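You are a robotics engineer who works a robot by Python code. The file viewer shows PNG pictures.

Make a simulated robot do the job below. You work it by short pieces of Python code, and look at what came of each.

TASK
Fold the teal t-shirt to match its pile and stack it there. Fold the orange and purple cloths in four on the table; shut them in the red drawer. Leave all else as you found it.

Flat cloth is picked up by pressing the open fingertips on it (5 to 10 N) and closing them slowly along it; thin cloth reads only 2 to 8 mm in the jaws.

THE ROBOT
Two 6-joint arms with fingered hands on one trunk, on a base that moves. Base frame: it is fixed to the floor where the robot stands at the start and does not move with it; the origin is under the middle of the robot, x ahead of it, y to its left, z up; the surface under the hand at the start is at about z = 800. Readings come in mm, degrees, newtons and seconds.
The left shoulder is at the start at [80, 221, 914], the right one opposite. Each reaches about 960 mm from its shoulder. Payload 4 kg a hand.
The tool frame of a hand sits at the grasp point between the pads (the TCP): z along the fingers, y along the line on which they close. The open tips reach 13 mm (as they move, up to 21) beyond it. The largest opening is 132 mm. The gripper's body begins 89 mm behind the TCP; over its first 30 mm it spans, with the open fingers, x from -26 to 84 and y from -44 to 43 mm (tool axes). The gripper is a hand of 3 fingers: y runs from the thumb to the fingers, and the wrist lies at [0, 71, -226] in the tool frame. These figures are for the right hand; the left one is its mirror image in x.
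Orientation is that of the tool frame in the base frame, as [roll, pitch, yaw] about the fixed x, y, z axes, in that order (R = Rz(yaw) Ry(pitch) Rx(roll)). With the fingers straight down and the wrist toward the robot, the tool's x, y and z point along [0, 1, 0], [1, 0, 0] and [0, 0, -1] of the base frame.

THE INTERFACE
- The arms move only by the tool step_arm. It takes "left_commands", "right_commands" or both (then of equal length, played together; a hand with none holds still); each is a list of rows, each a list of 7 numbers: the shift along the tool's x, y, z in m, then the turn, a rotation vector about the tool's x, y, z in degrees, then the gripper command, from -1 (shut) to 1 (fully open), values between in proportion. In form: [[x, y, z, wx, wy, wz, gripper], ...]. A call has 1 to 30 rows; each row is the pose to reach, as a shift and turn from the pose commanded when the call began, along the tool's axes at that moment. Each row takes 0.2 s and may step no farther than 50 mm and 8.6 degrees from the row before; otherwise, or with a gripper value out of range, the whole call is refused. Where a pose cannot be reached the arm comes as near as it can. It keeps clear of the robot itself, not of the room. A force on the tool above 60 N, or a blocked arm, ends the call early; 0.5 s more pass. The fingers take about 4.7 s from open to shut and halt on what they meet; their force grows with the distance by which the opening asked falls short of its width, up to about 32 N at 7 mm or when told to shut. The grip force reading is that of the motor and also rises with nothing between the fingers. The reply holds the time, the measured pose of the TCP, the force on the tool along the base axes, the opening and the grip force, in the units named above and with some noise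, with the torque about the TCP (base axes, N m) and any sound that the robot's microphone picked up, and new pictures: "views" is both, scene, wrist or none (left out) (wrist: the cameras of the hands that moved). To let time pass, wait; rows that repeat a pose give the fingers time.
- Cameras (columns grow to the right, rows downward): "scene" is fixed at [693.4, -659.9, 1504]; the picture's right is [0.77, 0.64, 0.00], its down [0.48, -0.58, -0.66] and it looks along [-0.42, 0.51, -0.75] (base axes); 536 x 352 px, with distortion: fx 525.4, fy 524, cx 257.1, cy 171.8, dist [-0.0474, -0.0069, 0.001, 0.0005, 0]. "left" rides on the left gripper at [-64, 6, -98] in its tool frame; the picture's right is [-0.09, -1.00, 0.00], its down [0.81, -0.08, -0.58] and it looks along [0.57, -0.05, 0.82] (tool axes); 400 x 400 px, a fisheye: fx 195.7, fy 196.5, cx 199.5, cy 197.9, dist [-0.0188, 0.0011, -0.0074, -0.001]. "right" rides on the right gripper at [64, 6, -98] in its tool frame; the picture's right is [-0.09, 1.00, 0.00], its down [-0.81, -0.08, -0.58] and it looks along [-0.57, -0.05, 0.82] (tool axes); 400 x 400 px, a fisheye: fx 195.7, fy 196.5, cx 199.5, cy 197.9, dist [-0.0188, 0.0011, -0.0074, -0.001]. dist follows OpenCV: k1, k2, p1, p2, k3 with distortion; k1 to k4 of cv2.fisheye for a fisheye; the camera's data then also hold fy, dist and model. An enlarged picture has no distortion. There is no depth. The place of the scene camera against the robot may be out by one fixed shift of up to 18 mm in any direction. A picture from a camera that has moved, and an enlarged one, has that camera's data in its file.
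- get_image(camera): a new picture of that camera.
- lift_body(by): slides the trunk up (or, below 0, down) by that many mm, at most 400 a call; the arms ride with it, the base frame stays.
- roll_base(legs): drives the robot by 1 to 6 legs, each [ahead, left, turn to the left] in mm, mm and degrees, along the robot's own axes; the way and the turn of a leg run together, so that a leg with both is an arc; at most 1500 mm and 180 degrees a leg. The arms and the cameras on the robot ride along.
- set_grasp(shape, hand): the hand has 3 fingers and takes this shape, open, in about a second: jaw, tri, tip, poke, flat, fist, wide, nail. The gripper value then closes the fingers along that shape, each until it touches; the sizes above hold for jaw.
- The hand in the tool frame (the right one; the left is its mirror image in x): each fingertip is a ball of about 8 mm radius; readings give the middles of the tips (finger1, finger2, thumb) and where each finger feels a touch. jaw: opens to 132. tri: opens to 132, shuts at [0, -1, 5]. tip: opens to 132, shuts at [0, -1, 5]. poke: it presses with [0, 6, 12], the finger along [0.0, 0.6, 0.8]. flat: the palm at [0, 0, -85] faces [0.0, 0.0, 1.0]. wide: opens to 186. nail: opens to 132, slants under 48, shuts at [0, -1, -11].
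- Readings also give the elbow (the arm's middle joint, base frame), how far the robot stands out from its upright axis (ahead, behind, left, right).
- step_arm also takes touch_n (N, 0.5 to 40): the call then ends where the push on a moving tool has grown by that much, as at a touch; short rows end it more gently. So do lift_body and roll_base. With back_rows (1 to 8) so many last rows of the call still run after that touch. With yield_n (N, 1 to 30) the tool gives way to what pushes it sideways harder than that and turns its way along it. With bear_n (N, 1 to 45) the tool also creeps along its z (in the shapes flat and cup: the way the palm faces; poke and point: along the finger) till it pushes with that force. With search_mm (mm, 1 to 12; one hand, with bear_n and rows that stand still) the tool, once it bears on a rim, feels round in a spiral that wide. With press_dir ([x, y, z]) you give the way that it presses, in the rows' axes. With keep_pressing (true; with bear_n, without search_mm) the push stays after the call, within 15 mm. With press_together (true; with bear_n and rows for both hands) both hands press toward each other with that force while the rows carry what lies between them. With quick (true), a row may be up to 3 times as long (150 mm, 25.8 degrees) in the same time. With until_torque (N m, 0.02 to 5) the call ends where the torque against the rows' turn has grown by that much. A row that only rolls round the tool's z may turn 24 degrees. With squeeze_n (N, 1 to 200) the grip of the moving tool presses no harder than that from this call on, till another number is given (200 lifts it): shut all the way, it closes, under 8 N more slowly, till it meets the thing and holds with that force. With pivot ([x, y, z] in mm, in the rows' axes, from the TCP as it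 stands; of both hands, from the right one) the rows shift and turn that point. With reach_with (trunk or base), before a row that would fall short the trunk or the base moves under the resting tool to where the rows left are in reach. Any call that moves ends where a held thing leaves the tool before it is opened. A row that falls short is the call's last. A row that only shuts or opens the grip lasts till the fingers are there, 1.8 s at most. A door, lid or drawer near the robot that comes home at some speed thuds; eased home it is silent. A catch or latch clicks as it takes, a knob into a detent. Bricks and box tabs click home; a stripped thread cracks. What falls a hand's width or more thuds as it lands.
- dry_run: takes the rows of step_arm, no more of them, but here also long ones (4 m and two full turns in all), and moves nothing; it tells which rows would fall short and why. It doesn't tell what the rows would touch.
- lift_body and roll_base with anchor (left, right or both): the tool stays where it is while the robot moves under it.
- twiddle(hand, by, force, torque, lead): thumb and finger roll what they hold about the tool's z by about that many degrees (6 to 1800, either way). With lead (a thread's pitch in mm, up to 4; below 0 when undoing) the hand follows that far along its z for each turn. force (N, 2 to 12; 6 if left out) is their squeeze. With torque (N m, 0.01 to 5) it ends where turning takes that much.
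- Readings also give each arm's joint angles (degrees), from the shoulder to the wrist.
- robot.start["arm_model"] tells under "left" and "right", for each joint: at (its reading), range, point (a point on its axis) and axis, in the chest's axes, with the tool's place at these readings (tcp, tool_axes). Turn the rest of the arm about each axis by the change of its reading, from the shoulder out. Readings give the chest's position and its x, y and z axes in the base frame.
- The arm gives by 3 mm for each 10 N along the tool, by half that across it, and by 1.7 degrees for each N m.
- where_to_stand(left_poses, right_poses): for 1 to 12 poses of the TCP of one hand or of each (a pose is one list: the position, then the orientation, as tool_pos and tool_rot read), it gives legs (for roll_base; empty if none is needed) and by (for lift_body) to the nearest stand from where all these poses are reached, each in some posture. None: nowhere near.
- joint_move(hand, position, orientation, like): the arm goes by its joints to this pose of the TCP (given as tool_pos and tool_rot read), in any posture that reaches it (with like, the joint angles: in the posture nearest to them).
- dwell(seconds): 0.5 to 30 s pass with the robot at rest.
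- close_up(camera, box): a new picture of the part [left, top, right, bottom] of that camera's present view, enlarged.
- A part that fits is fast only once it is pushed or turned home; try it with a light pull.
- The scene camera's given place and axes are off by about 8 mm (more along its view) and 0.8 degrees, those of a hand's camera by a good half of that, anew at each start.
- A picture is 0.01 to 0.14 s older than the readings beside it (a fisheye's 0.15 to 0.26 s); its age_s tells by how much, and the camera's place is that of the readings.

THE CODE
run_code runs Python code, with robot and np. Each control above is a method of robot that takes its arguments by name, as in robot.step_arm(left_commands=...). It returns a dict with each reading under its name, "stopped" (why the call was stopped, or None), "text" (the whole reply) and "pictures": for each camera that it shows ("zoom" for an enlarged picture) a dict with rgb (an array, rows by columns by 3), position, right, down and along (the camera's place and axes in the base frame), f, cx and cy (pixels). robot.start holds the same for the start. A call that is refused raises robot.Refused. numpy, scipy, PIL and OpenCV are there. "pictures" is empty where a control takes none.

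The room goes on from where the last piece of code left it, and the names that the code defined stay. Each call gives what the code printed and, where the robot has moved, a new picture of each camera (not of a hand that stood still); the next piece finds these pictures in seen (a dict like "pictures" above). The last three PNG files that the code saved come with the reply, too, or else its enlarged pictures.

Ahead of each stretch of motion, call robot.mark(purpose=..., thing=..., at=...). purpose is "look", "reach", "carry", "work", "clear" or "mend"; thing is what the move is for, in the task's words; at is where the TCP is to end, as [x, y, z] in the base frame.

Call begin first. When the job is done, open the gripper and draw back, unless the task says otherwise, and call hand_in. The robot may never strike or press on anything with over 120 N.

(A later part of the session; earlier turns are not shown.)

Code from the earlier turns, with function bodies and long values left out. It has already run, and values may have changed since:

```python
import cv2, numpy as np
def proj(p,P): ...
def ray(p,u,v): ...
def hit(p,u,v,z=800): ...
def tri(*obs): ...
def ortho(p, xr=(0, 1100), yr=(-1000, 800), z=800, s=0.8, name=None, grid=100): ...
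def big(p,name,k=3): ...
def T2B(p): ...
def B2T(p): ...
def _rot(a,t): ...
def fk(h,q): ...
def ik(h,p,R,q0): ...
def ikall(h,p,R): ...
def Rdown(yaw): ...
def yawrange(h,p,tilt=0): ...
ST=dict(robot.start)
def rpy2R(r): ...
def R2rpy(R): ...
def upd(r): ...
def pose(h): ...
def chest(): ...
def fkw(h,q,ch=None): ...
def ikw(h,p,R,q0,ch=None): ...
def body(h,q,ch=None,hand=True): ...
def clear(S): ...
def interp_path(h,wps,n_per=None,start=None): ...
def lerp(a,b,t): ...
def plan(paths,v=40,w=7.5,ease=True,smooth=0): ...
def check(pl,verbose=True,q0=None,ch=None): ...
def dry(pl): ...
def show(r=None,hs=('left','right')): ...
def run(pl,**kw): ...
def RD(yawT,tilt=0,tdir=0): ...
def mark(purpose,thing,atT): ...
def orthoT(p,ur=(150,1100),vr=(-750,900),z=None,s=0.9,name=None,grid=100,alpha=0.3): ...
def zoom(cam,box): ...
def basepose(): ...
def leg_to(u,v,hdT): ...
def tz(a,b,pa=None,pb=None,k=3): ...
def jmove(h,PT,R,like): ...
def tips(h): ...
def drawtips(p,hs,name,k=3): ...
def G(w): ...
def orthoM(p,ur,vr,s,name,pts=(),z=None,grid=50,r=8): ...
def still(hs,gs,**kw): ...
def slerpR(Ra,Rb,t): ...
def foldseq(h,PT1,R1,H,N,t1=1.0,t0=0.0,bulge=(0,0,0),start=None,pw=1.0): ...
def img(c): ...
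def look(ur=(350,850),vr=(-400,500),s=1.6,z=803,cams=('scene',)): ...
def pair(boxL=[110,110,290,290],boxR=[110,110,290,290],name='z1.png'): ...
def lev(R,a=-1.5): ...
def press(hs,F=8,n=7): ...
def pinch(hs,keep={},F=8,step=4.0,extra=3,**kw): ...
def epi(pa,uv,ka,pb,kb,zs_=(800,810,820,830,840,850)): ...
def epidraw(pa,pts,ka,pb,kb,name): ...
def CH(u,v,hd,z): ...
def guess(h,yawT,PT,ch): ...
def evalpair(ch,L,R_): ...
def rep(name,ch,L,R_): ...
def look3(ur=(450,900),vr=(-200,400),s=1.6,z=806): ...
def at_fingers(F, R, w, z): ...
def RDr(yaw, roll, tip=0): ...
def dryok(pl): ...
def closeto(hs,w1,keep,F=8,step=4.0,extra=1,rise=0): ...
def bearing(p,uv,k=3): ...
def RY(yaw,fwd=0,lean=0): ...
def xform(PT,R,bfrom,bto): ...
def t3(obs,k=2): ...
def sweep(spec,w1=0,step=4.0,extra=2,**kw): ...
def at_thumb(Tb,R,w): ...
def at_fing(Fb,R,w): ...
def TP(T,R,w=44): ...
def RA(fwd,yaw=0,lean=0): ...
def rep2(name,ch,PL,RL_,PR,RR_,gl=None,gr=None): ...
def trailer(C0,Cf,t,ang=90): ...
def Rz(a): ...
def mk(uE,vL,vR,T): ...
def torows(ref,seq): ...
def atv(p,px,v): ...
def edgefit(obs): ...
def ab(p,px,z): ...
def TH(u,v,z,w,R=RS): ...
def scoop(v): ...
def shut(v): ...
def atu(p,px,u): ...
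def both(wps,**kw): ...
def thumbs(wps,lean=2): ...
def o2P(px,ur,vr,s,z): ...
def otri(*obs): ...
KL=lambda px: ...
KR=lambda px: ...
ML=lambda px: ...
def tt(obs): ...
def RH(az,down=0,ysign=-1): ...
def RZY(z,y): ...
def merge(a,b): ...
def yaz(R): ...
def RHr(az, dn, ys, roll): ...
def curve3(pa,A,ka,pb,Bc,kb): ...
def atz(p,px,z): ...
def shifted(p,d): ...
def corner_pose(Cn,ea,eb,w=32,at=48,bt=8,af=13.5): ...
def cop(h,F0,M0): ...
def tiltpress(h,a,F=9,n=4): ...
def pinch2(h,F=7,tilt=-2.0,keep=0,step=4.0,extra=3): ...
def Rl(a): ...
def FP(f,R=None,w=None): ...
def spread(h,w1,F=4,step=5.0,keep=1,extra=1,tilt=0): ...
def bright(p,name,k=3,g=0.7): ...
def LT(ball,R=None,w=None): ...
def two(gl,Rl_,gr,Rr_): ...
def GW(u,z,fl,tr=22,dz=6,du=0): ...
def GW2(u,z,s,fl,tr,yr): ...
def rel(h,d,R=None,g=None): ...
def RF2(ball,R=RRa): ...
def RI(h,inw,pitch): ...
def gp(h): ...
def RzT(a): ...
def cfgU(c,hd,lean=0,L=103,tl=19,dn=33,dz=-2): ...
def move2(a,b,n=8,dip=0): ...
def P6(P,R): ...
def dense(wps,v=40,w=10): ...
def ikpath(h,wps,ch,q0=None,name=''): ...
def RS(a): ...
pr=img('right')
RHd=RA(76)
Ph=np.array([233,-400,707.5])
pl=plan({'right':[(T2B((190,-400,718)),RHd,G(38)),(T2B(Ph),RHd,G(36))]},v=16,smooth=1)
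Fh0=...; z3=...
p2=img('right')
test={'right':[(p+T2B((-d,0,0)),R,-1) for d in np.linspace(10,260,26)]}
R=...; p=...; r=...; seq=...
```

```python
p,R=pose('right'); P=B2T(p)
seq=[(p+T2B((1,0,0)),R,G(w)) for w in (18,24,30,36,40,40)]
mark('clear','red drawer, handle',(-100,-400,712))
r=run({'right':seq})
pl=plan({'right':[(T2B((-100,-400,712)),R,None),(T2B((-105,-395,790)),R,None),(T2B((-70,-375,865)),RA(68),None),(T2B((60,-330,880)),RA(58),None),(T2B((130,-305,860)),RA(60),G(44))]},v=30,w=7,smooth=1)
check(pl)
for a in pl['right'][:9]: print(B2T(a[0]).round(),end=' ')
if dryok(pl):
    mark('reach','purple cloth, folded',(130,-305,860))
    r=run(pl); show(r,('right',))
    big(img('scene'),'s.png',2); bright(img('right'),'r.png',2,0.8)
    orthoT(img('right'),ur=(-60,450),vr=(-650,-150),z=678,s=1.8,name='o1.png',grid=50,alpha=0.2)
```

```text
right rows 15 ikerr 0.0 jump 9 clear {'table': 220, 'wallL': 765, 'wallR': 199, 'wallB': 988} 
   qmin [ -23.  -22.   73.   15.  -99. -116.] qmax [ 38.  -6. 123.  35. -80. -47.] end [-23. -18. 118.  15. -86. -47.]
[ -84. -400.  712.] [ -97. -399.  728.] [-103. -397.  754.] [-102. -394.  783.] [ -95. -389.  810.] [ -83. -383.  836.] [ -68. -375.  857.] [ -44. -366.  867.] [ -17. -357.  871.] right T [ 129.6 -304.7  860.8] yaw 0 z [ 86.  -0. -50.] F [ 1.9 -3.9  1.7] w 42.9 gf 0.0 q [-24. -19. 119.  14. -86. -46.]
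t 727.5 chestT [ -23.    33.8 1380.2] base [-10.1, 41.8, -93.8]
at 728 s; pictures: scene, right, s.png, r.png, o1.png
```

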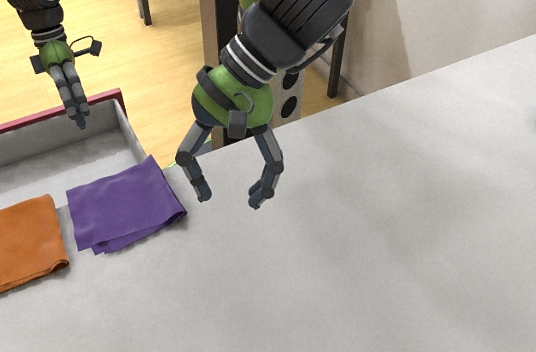

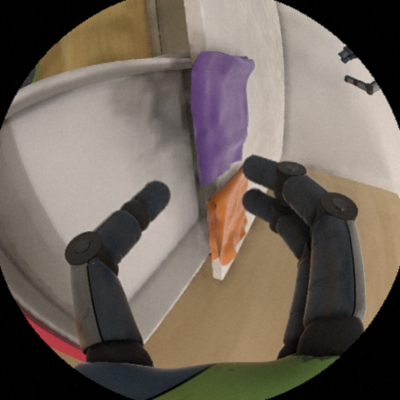

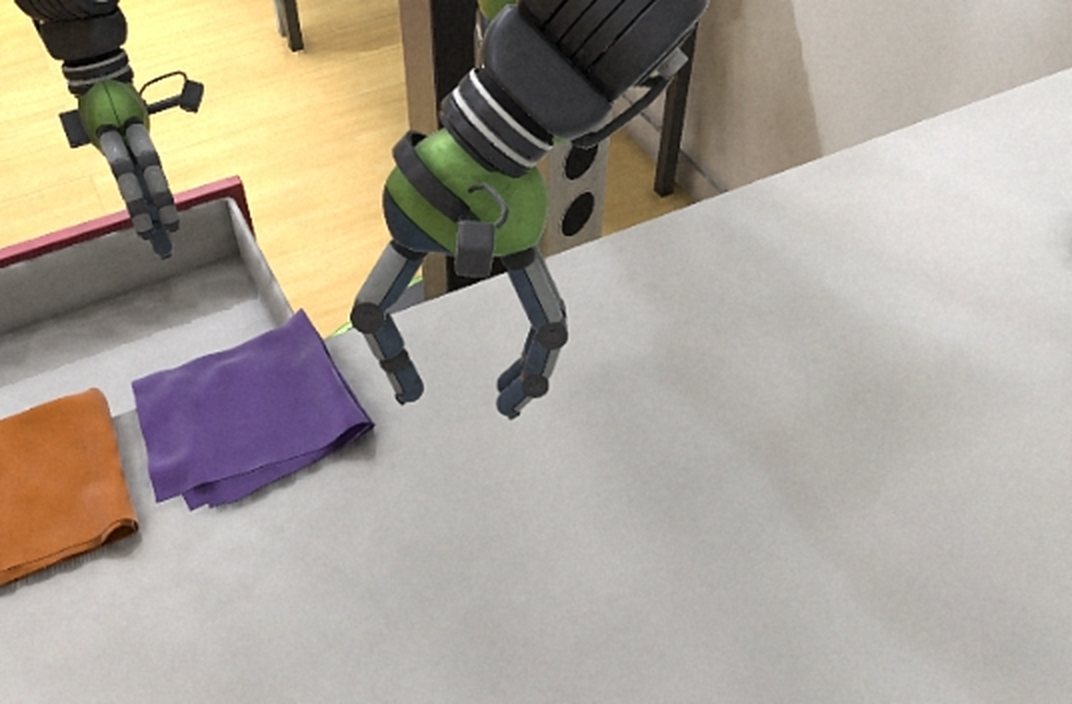

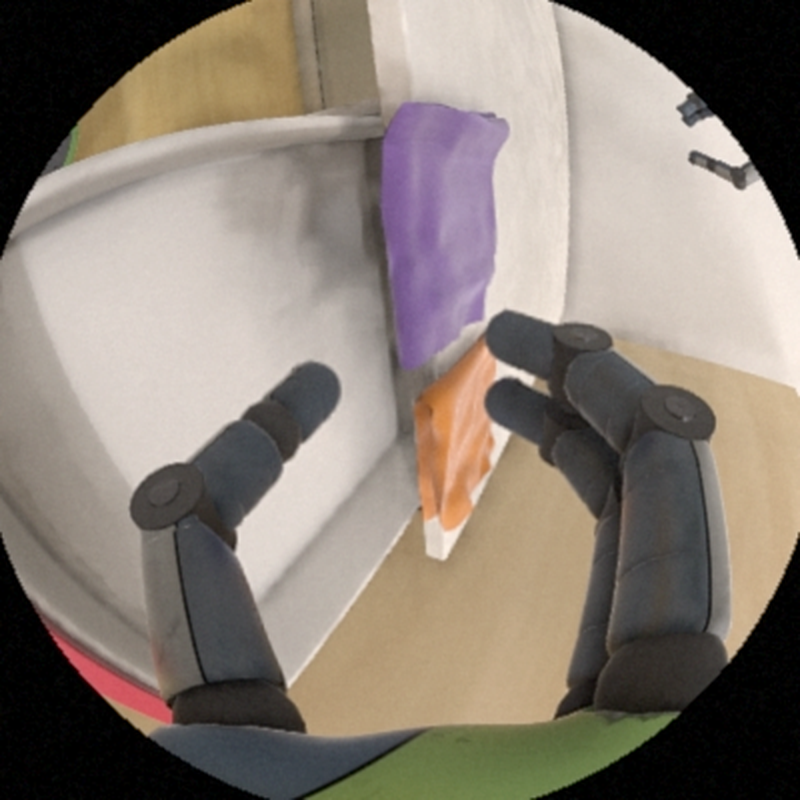

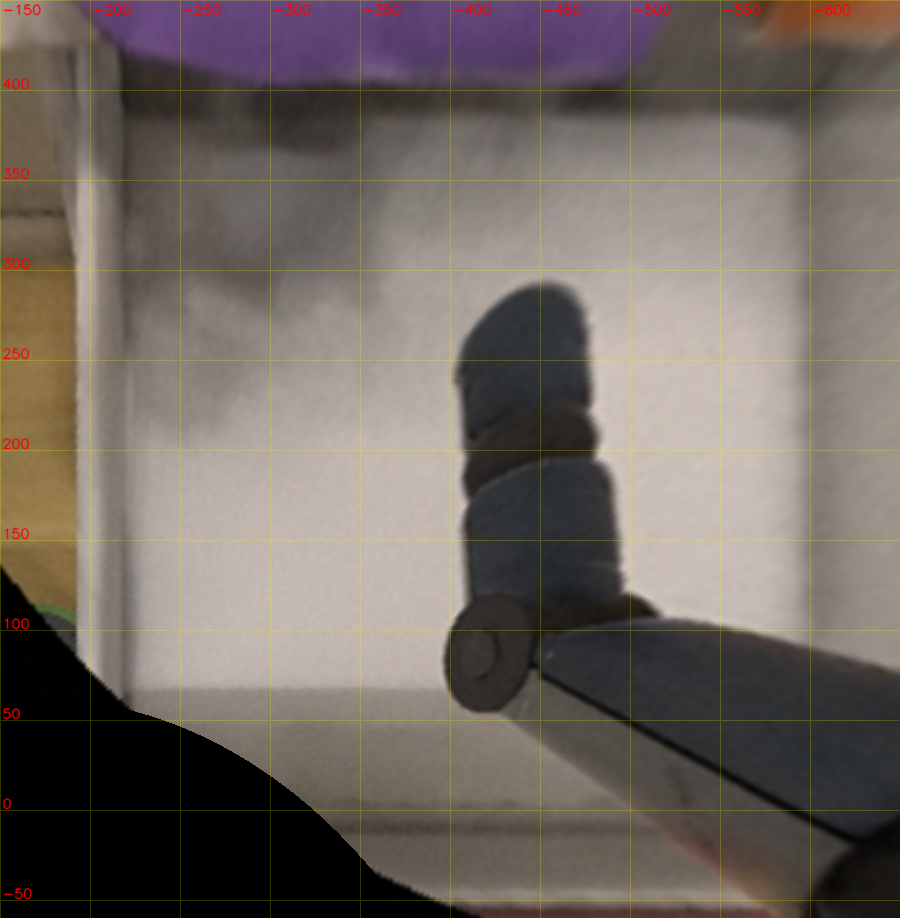

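```python
s=shifted(img('scene'),(-2,-6,0)); pr=img('right'); print(B2T(np.array(pr['position'])))
for u in (-12,-6,0): print(u,'floor corner',atu(s,(120,128),u),'rim',atu(s,(114,100),u),'floor line',atu(s,(0,167),u))
for z in (680,686,692): print(z,[atz(pr,(a[0]/2,a[1]/2),z)[:2] for a in ((399,440),(300,555),(262,600),(200,170),(100,205),(365,145),(380,300),(0,470),(60,565))])
print('front panel top',[atz(s,(a[0]/2,a[1]/2),776) for a in ((240,177),(243,183),(0,255),(0,265))])
z1=zoom('scene',[40,130,210,270]); bright(z1,'z1.png',2,0.7)
z3=zoom('right',[160,40,280,200]); bright(z3,'z3.png',2,0.7)
```

```text
[  47.8 -241.5  915.2]
-12 floor corner [ -12. -224.  676.] rim [ -12. -221.  759.] floor line [ -12. -490.  680.]
-6 floor corner [  -6. -225.  681.] rim [  -6. -222.  763.] floor line [  -6. -489.  685.]
0 floor corner [   0. -225.  687.] rim [   0. -222.  768.] floor line [   0. -488.  691.]
680 [array([ 383., -603.]), array([ 167., -599.]), array([ 100., -600.]), array([ 196., -224.]), array([ 122., -225.]), array([ 386., -226.]), array([ 380., -396.]), array([  -2., -324.]), array([ -12., -400.])]
686 [array([ 375., -593.]), array([ 164., -590.]), array([  98., -591.]), array([ 192., -225.]), array([ 120., -226.]), array([ 378., -226.]), array([ 371., -392.]), array([  -0., -322.]), array([ -10., -396.])]
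692 [array([ 366., -584.]), array([ 161., -581.]), array([  97., -582.]), array([ 188., -225.]), array([ 118., -226.]), array([ 369., -226.]), array([ 363., -388.]), array([   1., -319.]), array([  -9., -392.])]
front panel top [array([ -21., -201.,  776.]), array([ -10., -201.,  776.]), array([ -18., -455.,  776.]), array([  -3., -457.,  776.])]
at 728 s; pictures: z1.png, z3.png
```

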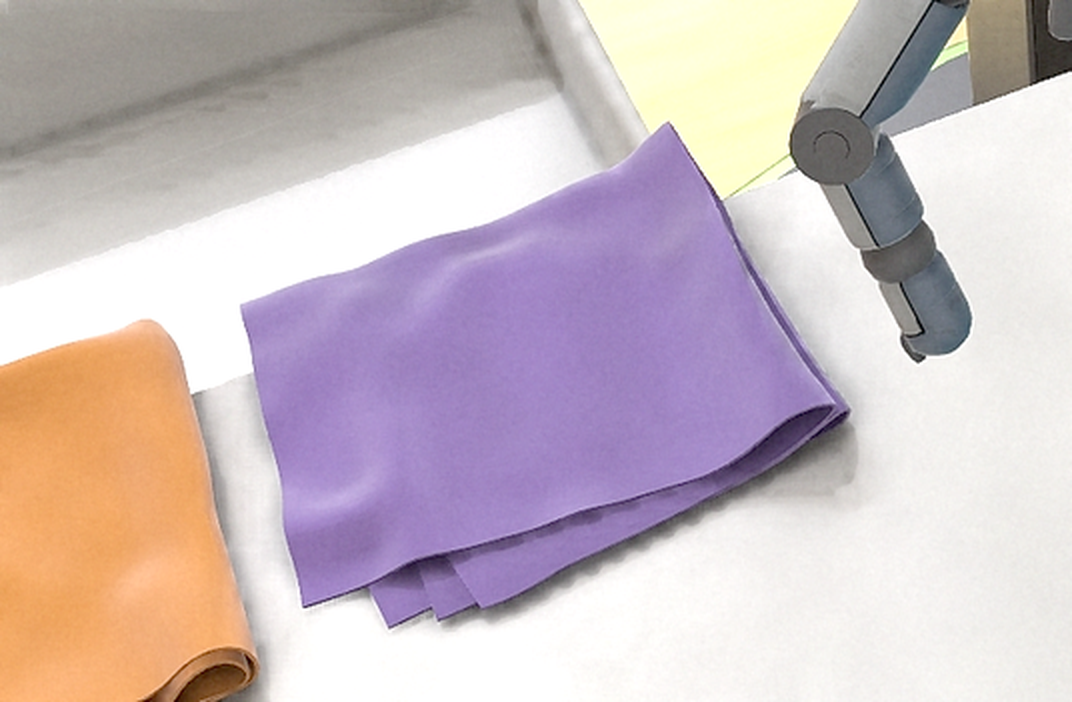

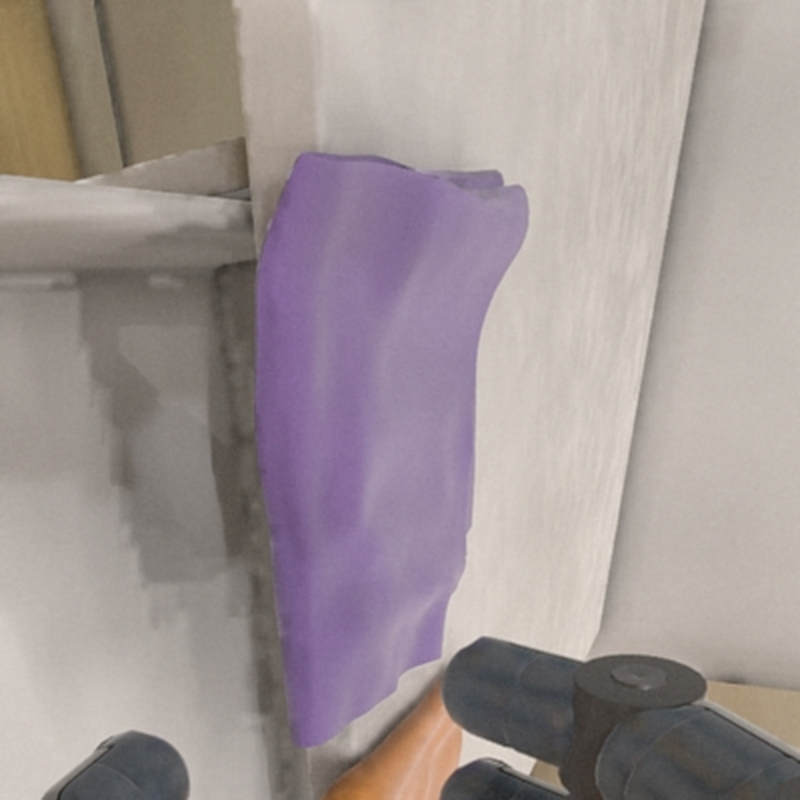

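```python
RSc=RA(76); vo=-482
pl=plan({'right':[(T2B((160,-420,825)),RA(70),G(46)),(T2B((190,vo,806)),RSc,G(46)),(T2B((215,vo,803)),RSc,G(46))]},v=24,w=7,smooth=1); check(pl)
if dryok(pl):
    mark('reach','orange cloth, folded',(248,vo,803))
    r=run(pl); show(r,('right',))
    z3=zoom('right',[120,40,300,300]); bright(z3,'z3.png',2,0.8)
    bright(img('right'),'r.png',2,0.8)
```

```text
right rows 11 ikerr 0.0 jump 6 clear {'table': 122, 'wallL': 810, 'wallR': 117, 'wallB': 916} 
   qmin [-22. -17.  72.  16. -86. -70.] qmax [ -9.   9. 116.  34. -65. -48.] end [-11.   9.  72.  34. -65. -70.]
right T [ 216.4 -481.6  803.5] yaw 1 z [ 97.   0. -24.] F [ 2.  -4.6  2. ] w 45.3 gf 0.0 q [-12.   9.  72.  34. -65. -70.]
t 730.2 chestT [ -22.5   32.9 1380.2] base [-10.1, 41.8, -93.8]
at 730 s; pictures: scene, right, z3.png, r.png
```

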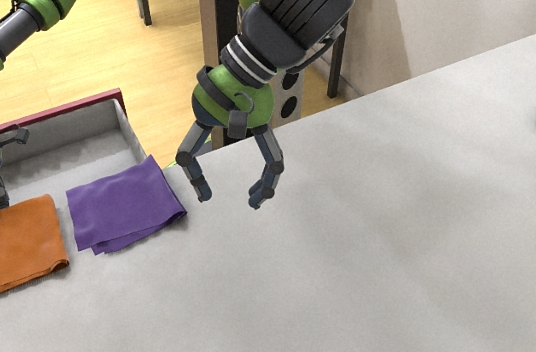

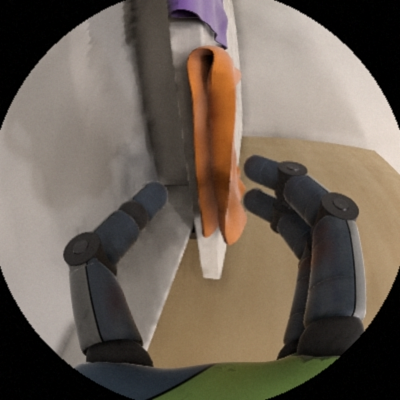

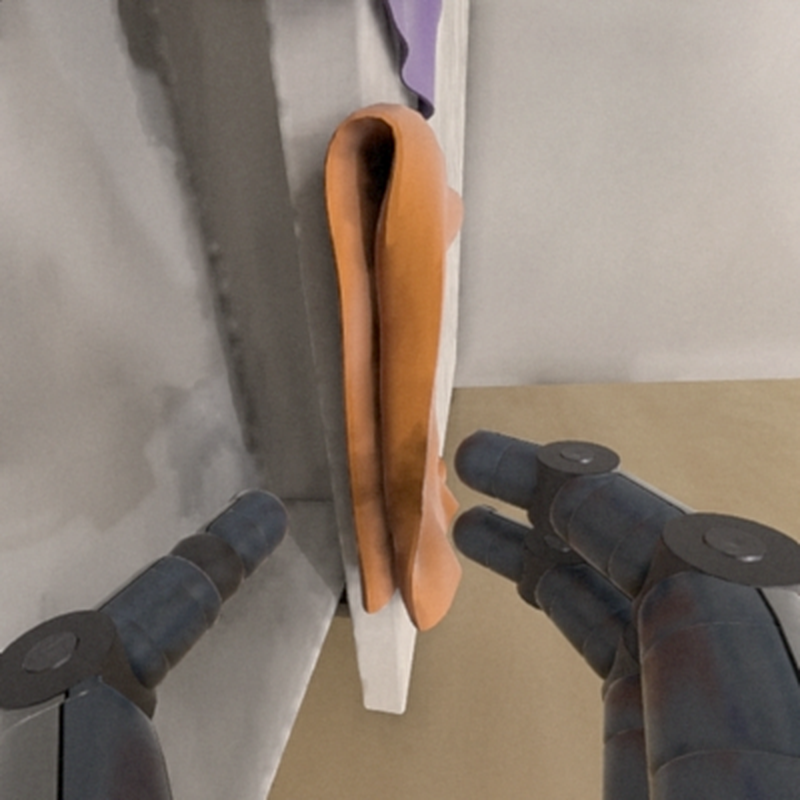

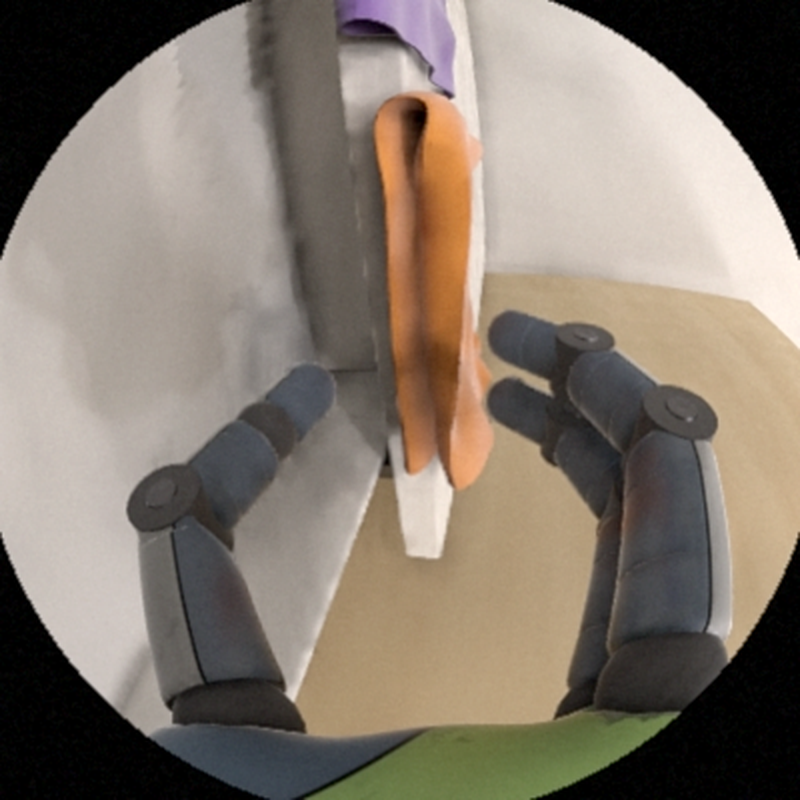

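```python
p2=img('right'); s=shifted(img('scene'),(-2,-6,0))
print('table corner',tt([(pr,(441,559),2),(p2,(441,556),2)]), atz(p2,(441/2,556/2),801), atz(pr,(444/2,558/2),801))
print('edge top pts',[atz(z3,(a[0]/2,a[1]/2),801) for a in ((358,20),(360,100),(417,640),(405,712))])
for u in (226,234): print(u,'upper',[atu(z3,(a[0]/2,a[1]/2),u) for a in ((400,130),(410,300),(410,450),(425,625))],'lower',[atu(z3,(a[0]/2,a[1]/2),u) for a in ((335,160),(352,300),(360,450),(373,608))])
orthoT(img('left'),ur=(150,450),vr=(-640,-180),z=808,s=2.2,name='o1.png',grid=50,alpha=0.2)
```

```text
table corner (array([ 254., -635.,  807.]), array([1.3, 1.3])) [ 289. -695.  801.] [ 274. -666.  801.]
edge top pts [array([ 267., -378.,  801.]), array([ 264., -392.,  801.]), array([ 360., -706.,  801.]), array([ 291., -702.,  801.])]
226 upper [array([ 226., -404.,  817.]), array([ 226., -432.,  818.]), array([ 226., -468.,  817.]), array([ 226., -536.,  822.])] lower [array([ 226., -407.,  804.]), array([ 226., -431.,  805.]), array([ 226., -468.,  803.]), array([ 226., -530.,  803.])]
234 upper [array([ 234., -403.,  815.]), array([ 234., -433.,  817.]), array([ 234., -472.,  816.]), array([ 234., -545.,  821.])] lower [array([ 234., -406.,  802.]), array([ 234., -432.,  803.]), array([ 234., -472.,  801.]), array([ 234., -539.,  801.])]
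at 730 s; pictures: o1.png
```

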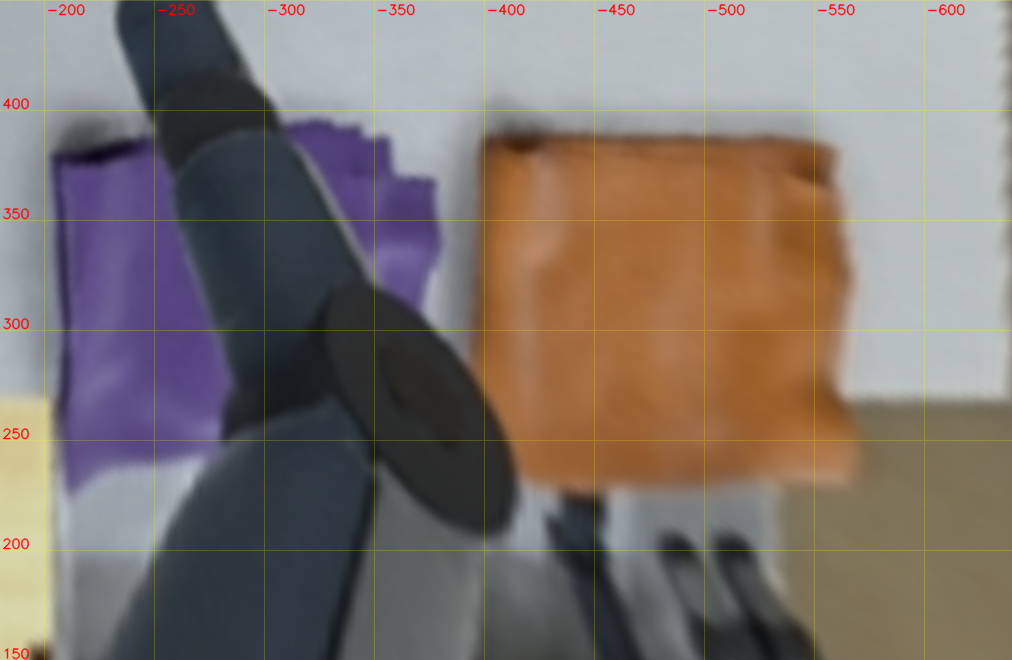

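```python
vo=-480
pl=plan({'right':[(T2B((232,vo,808)),RSc,G(46)),(T2B((250,vo,807)),RSc,G(44))]},v=12)
Pg=T2B((250,vo,806))
seq=pl['right']+[(Pg,RSc,G(w)) for w in (38,32,26,20,14,8,0,0,0,0)]
mark('reach','orange cloth, folded',(250,vo,806))
r=run({'right':seq}); show(r,('right',)); print(B2T(tips('right')))
z3=zoom('right',[120,40,300,300]); bright(z3,'z3.png',2,0.8)
orthoT(img('left'),ur=(150,450),vr=(-640,-180),z=808,s=2.2,name='o1.png',grid=50,alpha=0.2)
def inpath(v0,v1,v2,zf=712):
    return [(T2B((234,v1,805)),RA(75),None),(T2B((202,(v1+v2)/2,781)),RA(68),None),(T2B((170,v2,744)),RA(54),None),(T2B((146,v2,719)),RA(39),None),(T2B((121,v2,zf)),RA(24),None)]
pl=plan({'right':inpath(vo,-482,-486)},v=22,w=6,smooth=1); check(pl); print(dryok(pl))
```

```text
right T [ 249.9 -480.5  806.3] yaw 0 z [ 97.  -0. -24.] F [ 1.7 -4.5  3.1] w 10.3 gf 32.2 q [-16.  12.  70.  33. -63. -66.]
t 734.4 chestT [ -22.6   33.1 1380.2] base [-10.1, 41.8, -93.8]
[[ 254.8 -469.3  812.1]
 [ 254.8 -492.6  812.9]
 [ 248.5 -480.4  801.6]]
right rows 12 ikerr 0.0 jump 5 clear {'table': 99, 'wallL': 901, 'wallR': 113, 'wallB': 892} 
   qmin [-19.  10.  65. -12. -92. -67.] qmax [-12.  17.  72.  33. -64. -51.] end [-19.  17.  65. -12. -92. -51.]
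True
at 735 s; pictures: scene, right, z3.png, o1.png
```

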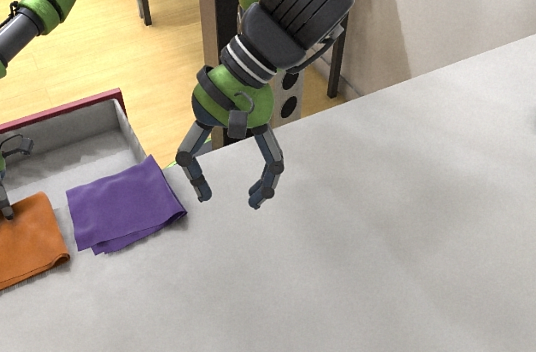

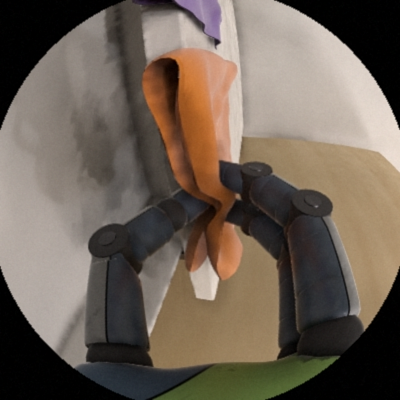

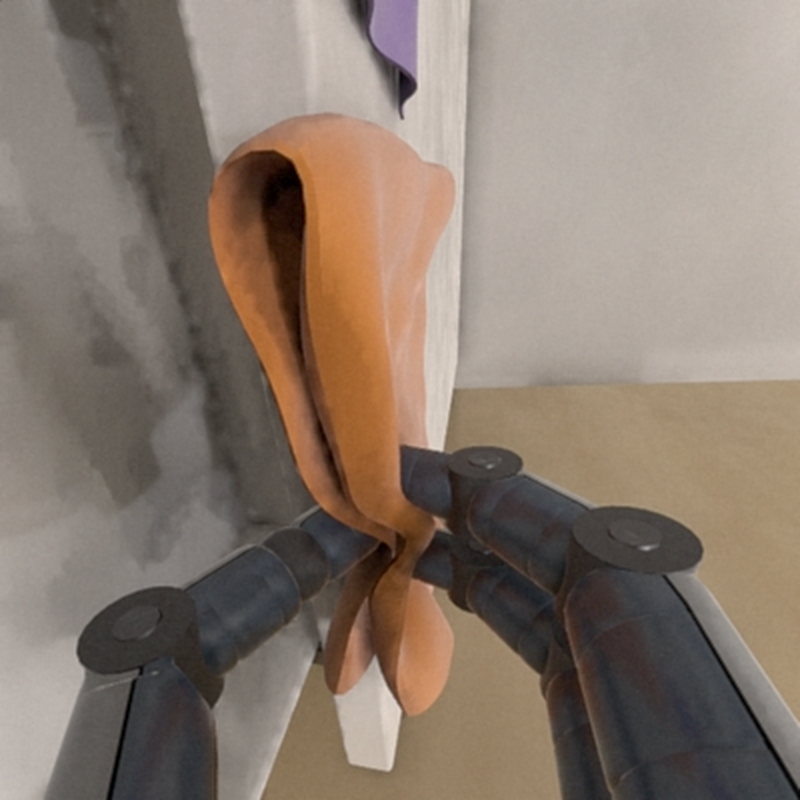

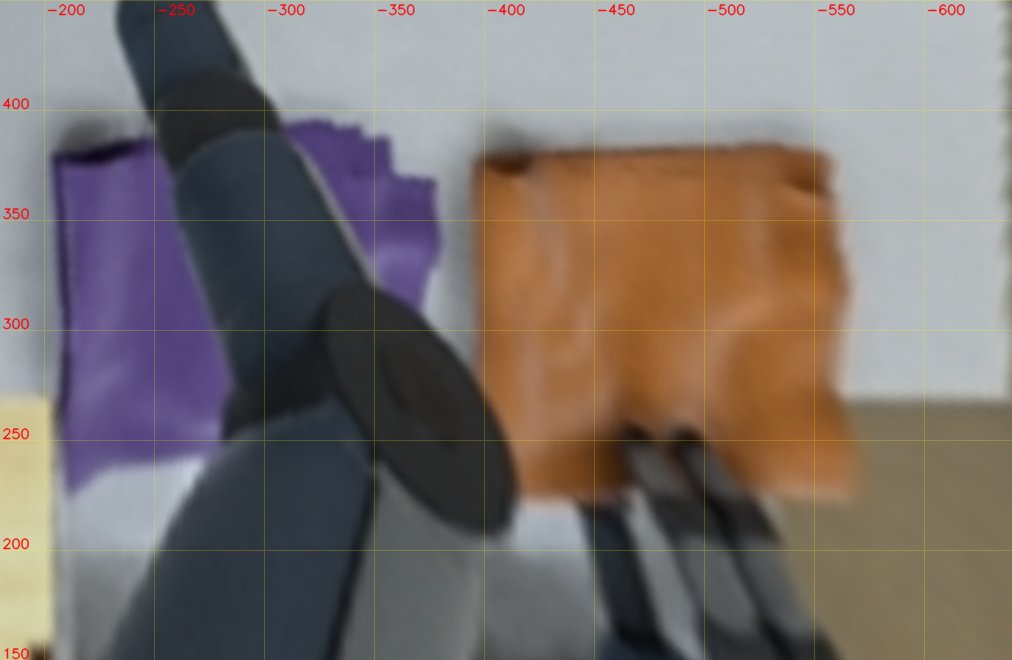

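```python
mark('carry','orange cloth, into the red drawer',(121,-486,712))
r=run(pl); show(r,('right',)); print(B2T(tips('right')))
big(img('scene'),'s.png',2); bright(img('right'),'r.png',2,0.8); z2=zoom('left',[250,180,390,320]); bright(z2,'z2.png',2,0.8)
```

```text
right T [ 121.1 -485.6  711.6] yaw 0 z [ 40.   1. -91.] F [ 1.1 -1.4  0.9] w 9.9 gf 31.7 q [-20.  17.  65. -12. -92. -51.]
t 737.7 chestT [ -22.5   32.8 1380.2] base [-10.1, 41.8, -93.8]
[[ 128.6 -474.4  711.4]
 [ 129.4 -497.7  711.7]
 [ 116.5 -485.6  709.8]]
at 738 s; pictures: scene, right, s.png, r.png, z2.png
```

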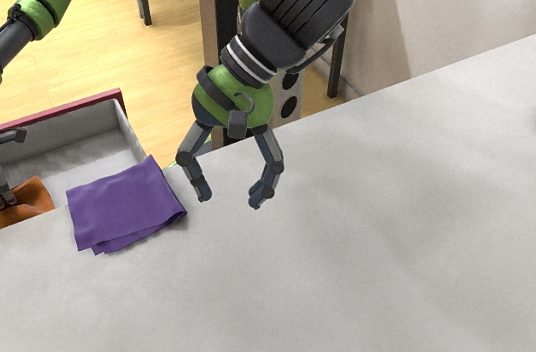

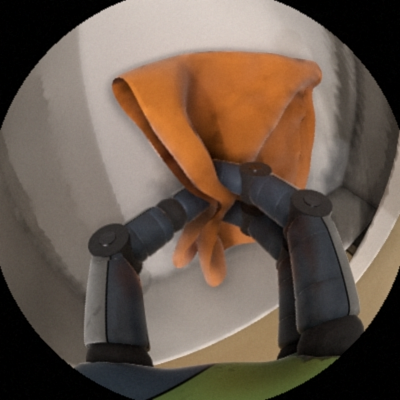

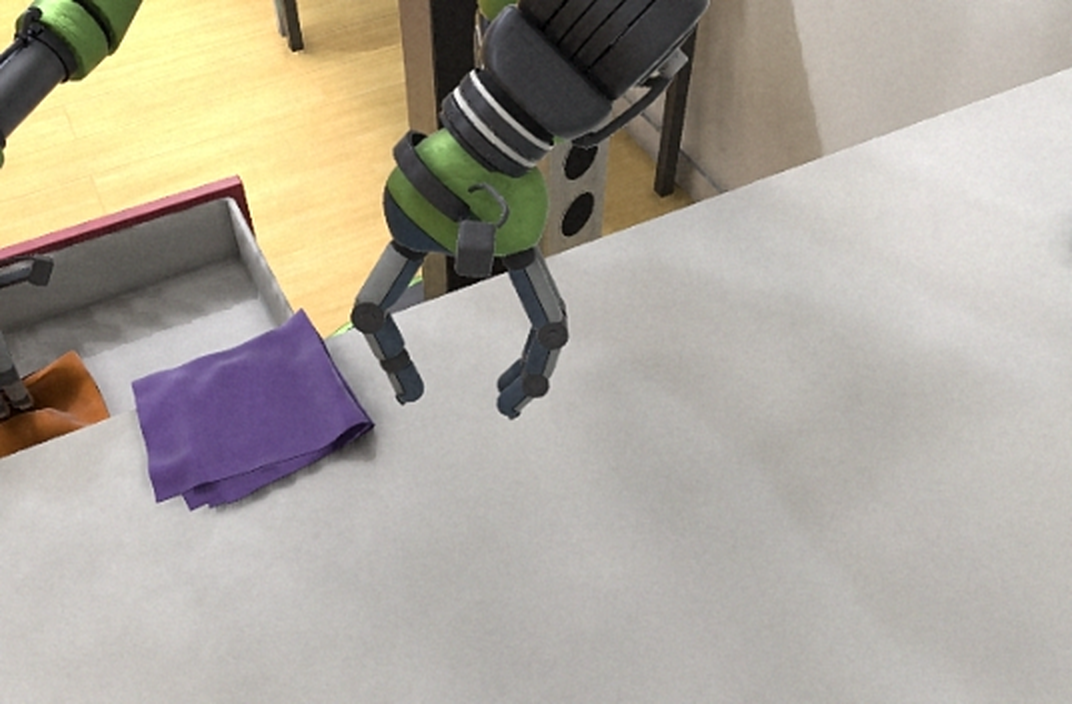

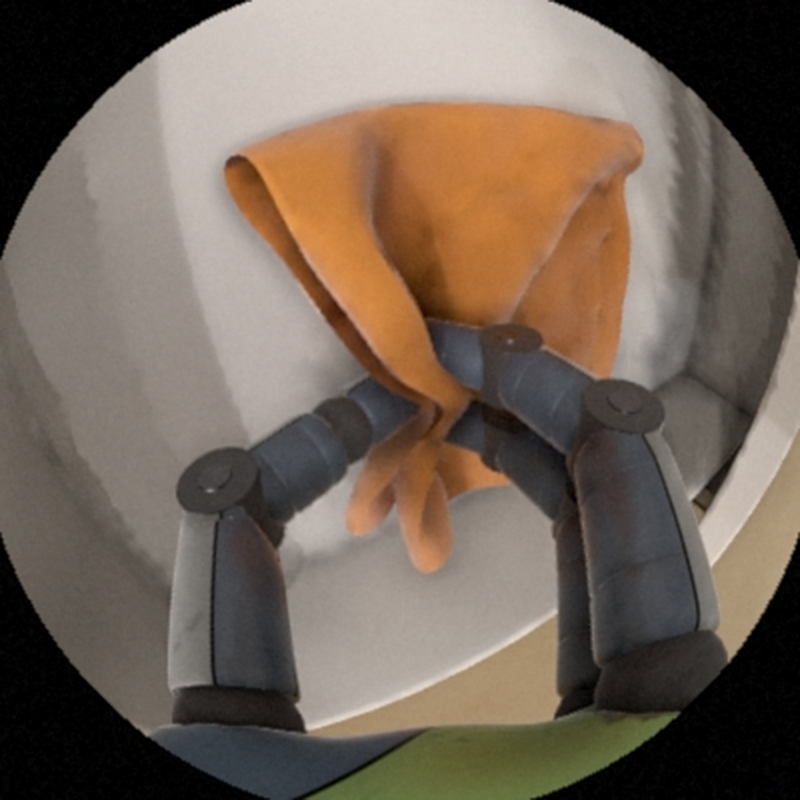

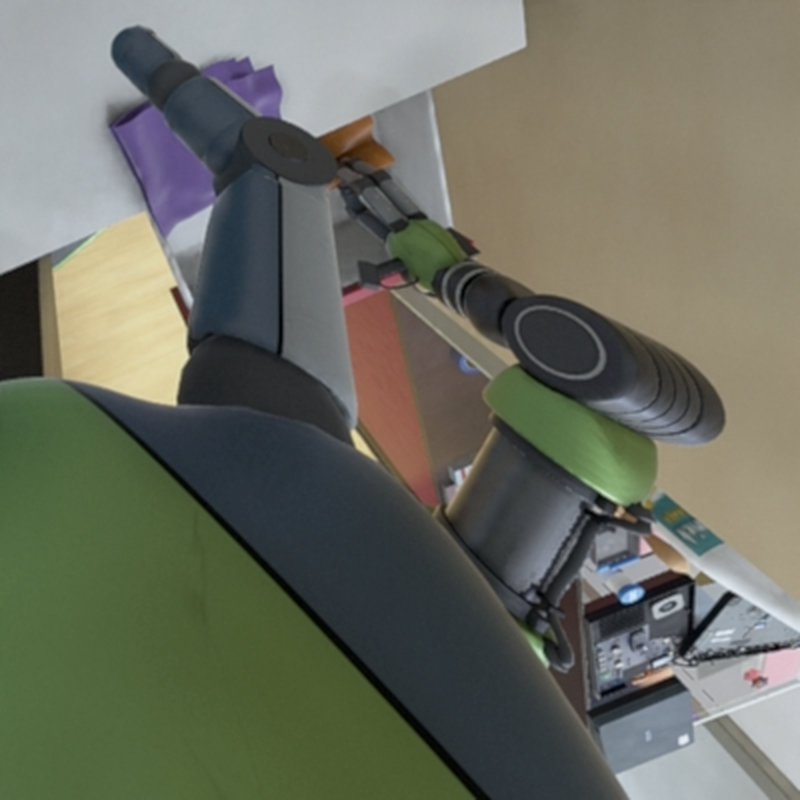

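```python
pr=img('right'); orthoT(pr,ur=(30,330),vr=(-620,-340),z=695,s=2.8,name='o1.png',grid=50,alpha=0.2)
z3=zoom('right',[220,40,340,200]); bright(z3,'z3.png',2,0.8)
```

```text
at 738 s; pictures: o1.png, z3.png
```

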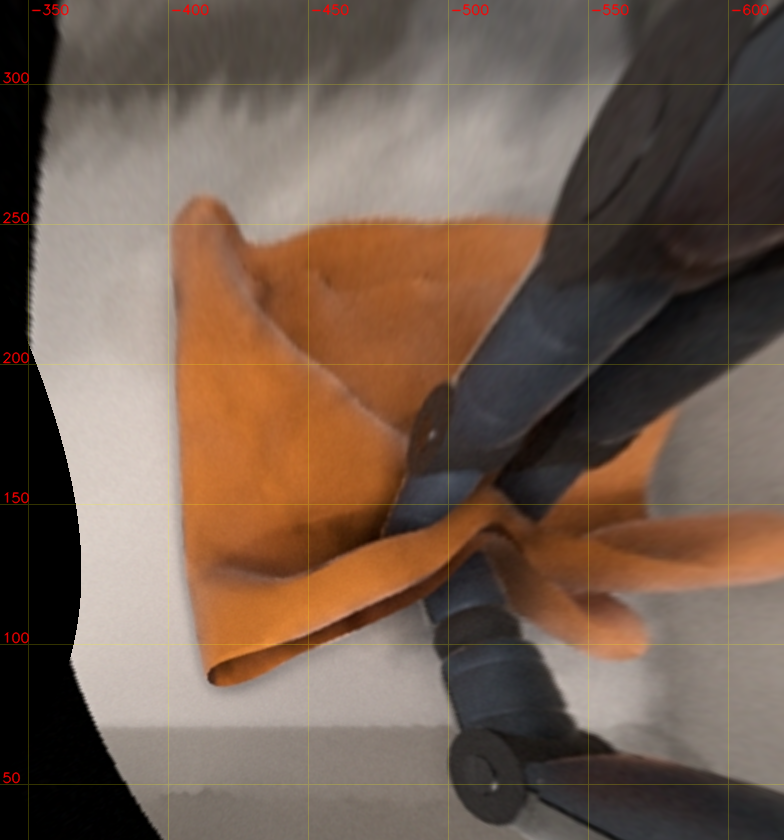

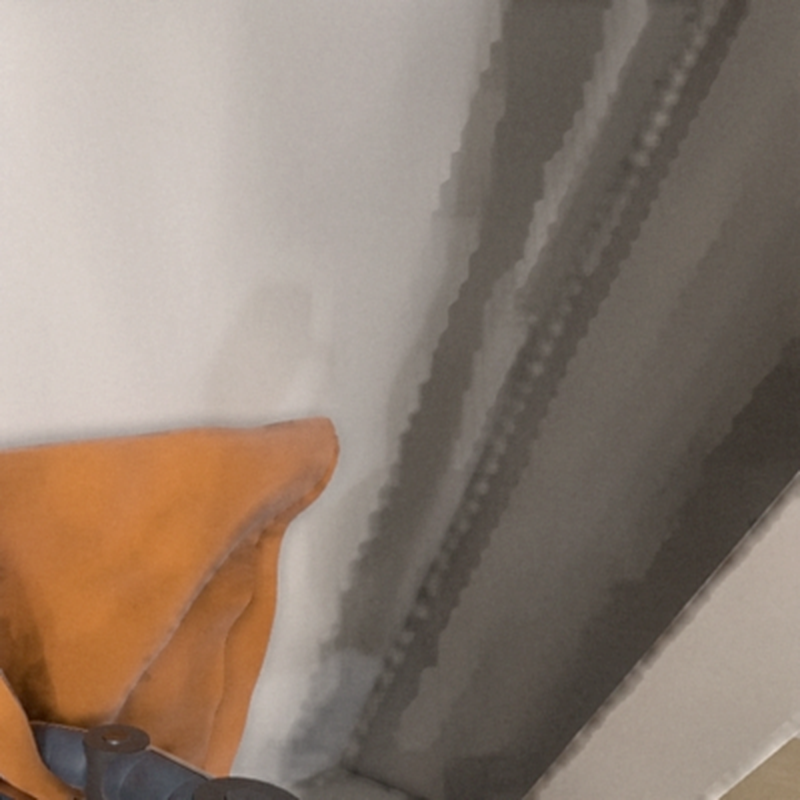

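```python
def release_in(h='right'):
    p,R=pose(h); seq=[]
    for t in (.17,.33,.5,.67,.83,1,1):
        seq.append((p+T2B((-12*t,0,5*t)),slerpR(R,RA(18),t),G(10+30*t)))
    for du,z in ((-16,13),(-19,32),(-18,62)):
        seq.append((p+T2B((du,0,z)),RA(18),G(40)))
    return seq
seq=release_in()
P=B2T(seq[-1][0])
tail=dense([(P,RA(18)),(np.array([112,-470,830.]),RA(30))],v=30,w=6)[1:]
pl={'right':seq+[(T2B(a),b,G(44)) for a,b in tail]}
check(pl)
if dryok(pl):
    mark('clear','orange cloth',(112,-470,830))
    r=run(pl); show(r,('right',))
    pr=img('right'); orthoT(pr,ur=(30,330),vr=(-620,-340),z=695,s=2.8,name='o1.png',grid=50,alpha=0.2)
    bright(pr,'r.png',2,0.8); z1=zoom('scene',[0,150,110,250]); bright(z1,'z1.png',2,0.7)
```

```text
right rows 12 ikerr 0.0 jump 9 clear {'table': 144, 'wallL': 901, 'wallR': 112, 'wallB': 888} 
   qmin [ -21.   10.   64.  -17. -109.  -56.] qmax [-17.  18.  93.  -8. -93. -50.] end [ -17.   10.   93.   -8. -109.  -56.]
right T [ 111.6 -469.6  829.7] yaw 0 z [ 50.  -0. -87.] F [ 1.5 -1.8  0.8] w 43.3 gf 0.0 q [ -18.   10.   94.   -8. -109.  -56.]
t 740.8 chestT [ -22.3   32.8 1380.2] base [-10.1, 41.8, -93.8]
at 741 s; pictures: scene, right, o1.png, r.png, z1.png
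```

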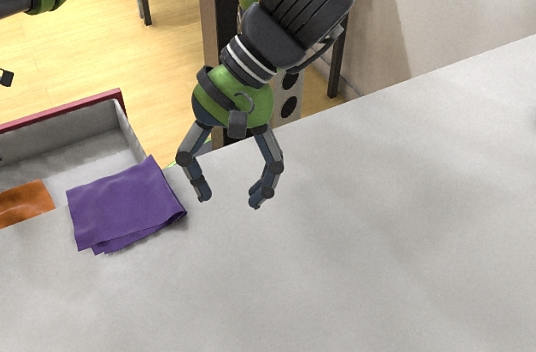

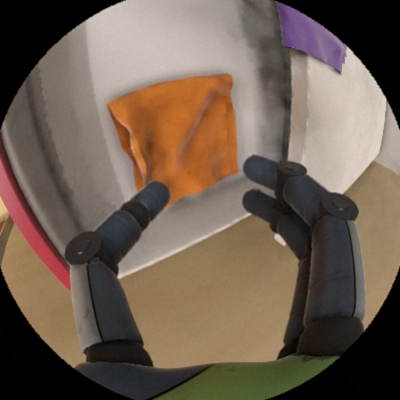

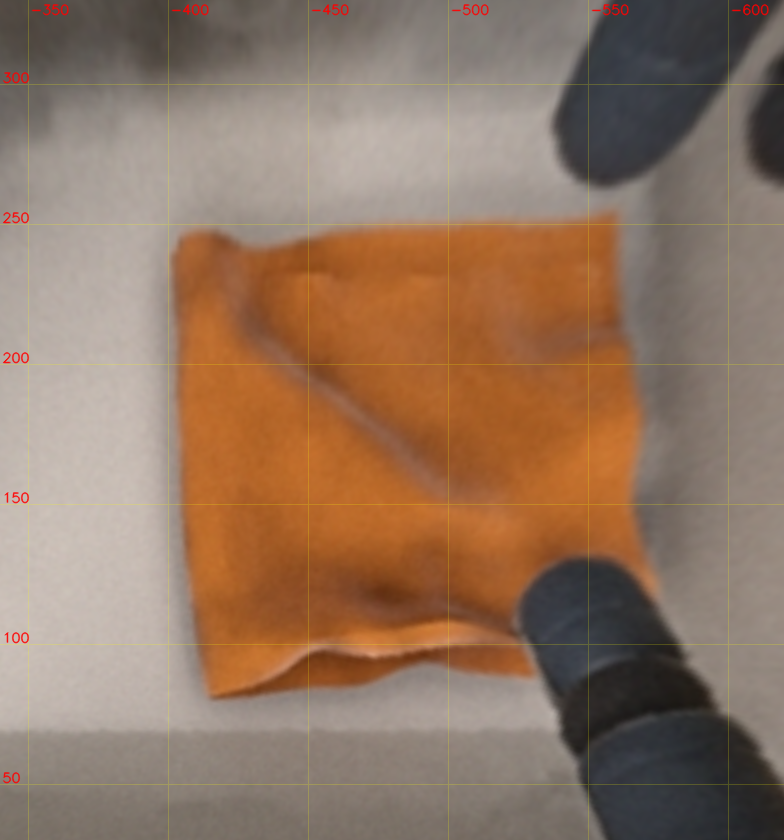

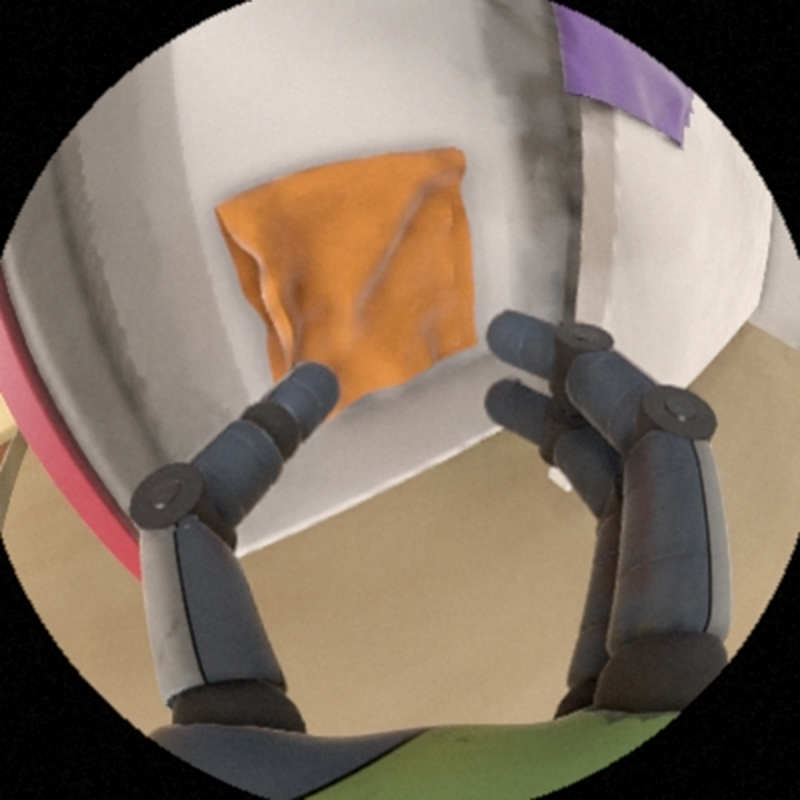

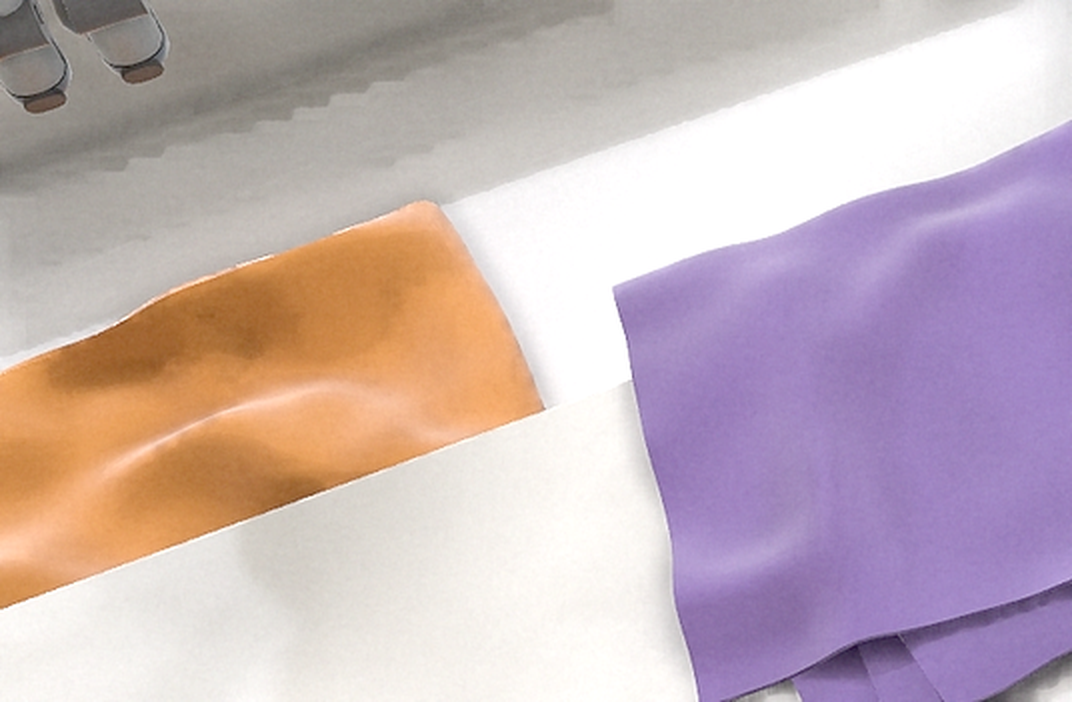

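```python
z3=zoom('right',[100,65,250,215]); bright(z3,'z3.png',2,0.9)
z1s=shifted(z1,(-2,-6,0)); 
curve3(z1s,[(425,202),(350,228),(270,255),(215,272),(160,295),(100,328),(40,352)],2,pr,[(217,208),(232,235),(255,252),(263,275),(264,298),(276,322),(284,345),(290,368)],2)
print('wave'); curve3(z1s,[(100,482),(170,435),(250,403),(320,393)],2,pr,[(455,175),(425,195),(400,240),(375,280),(355,310)],2)
z2=zoom('left',[310,215,375,280]); bright(z2,'z2.png',2,0.8)
```

```text
(425, 202) [  83. -420.  702.] [0.1 0.2] [221. 215.]
(350, 228) [  93. -440.  712.] [0.  0.1] [249. 247.]
(270, 255) [  95. -462.  715.] [0.  0.1] [263. 285.]
(215, 272) [  96. -477.  716.] [0.  0.1] [270. 311.]
(160, 295) [  98. -492.  717.] [0.1 0.1] [280. 335.]
(100, 328) [  99. -509.  713.] [0.1 0.1] [288. 359.]
(40, 352) [  99. -522.  709.] [4.2 4.2] [290. 368.]
wave
(100, 482) [ 149. -509.  703.] [10.8 10.8] [355. 310.]
(170, 435) [ 146. -496.  711.] [2.4 2.4] [355. 310.]
(250, 403) [ 155. -475.  724.] [0.  0.1] [374. 282.]
(320, 393) [ 167. -457.  731.] [0.1 0.1] [395. 248.]
at 741 s; pictures: z3.png, z2.png
```

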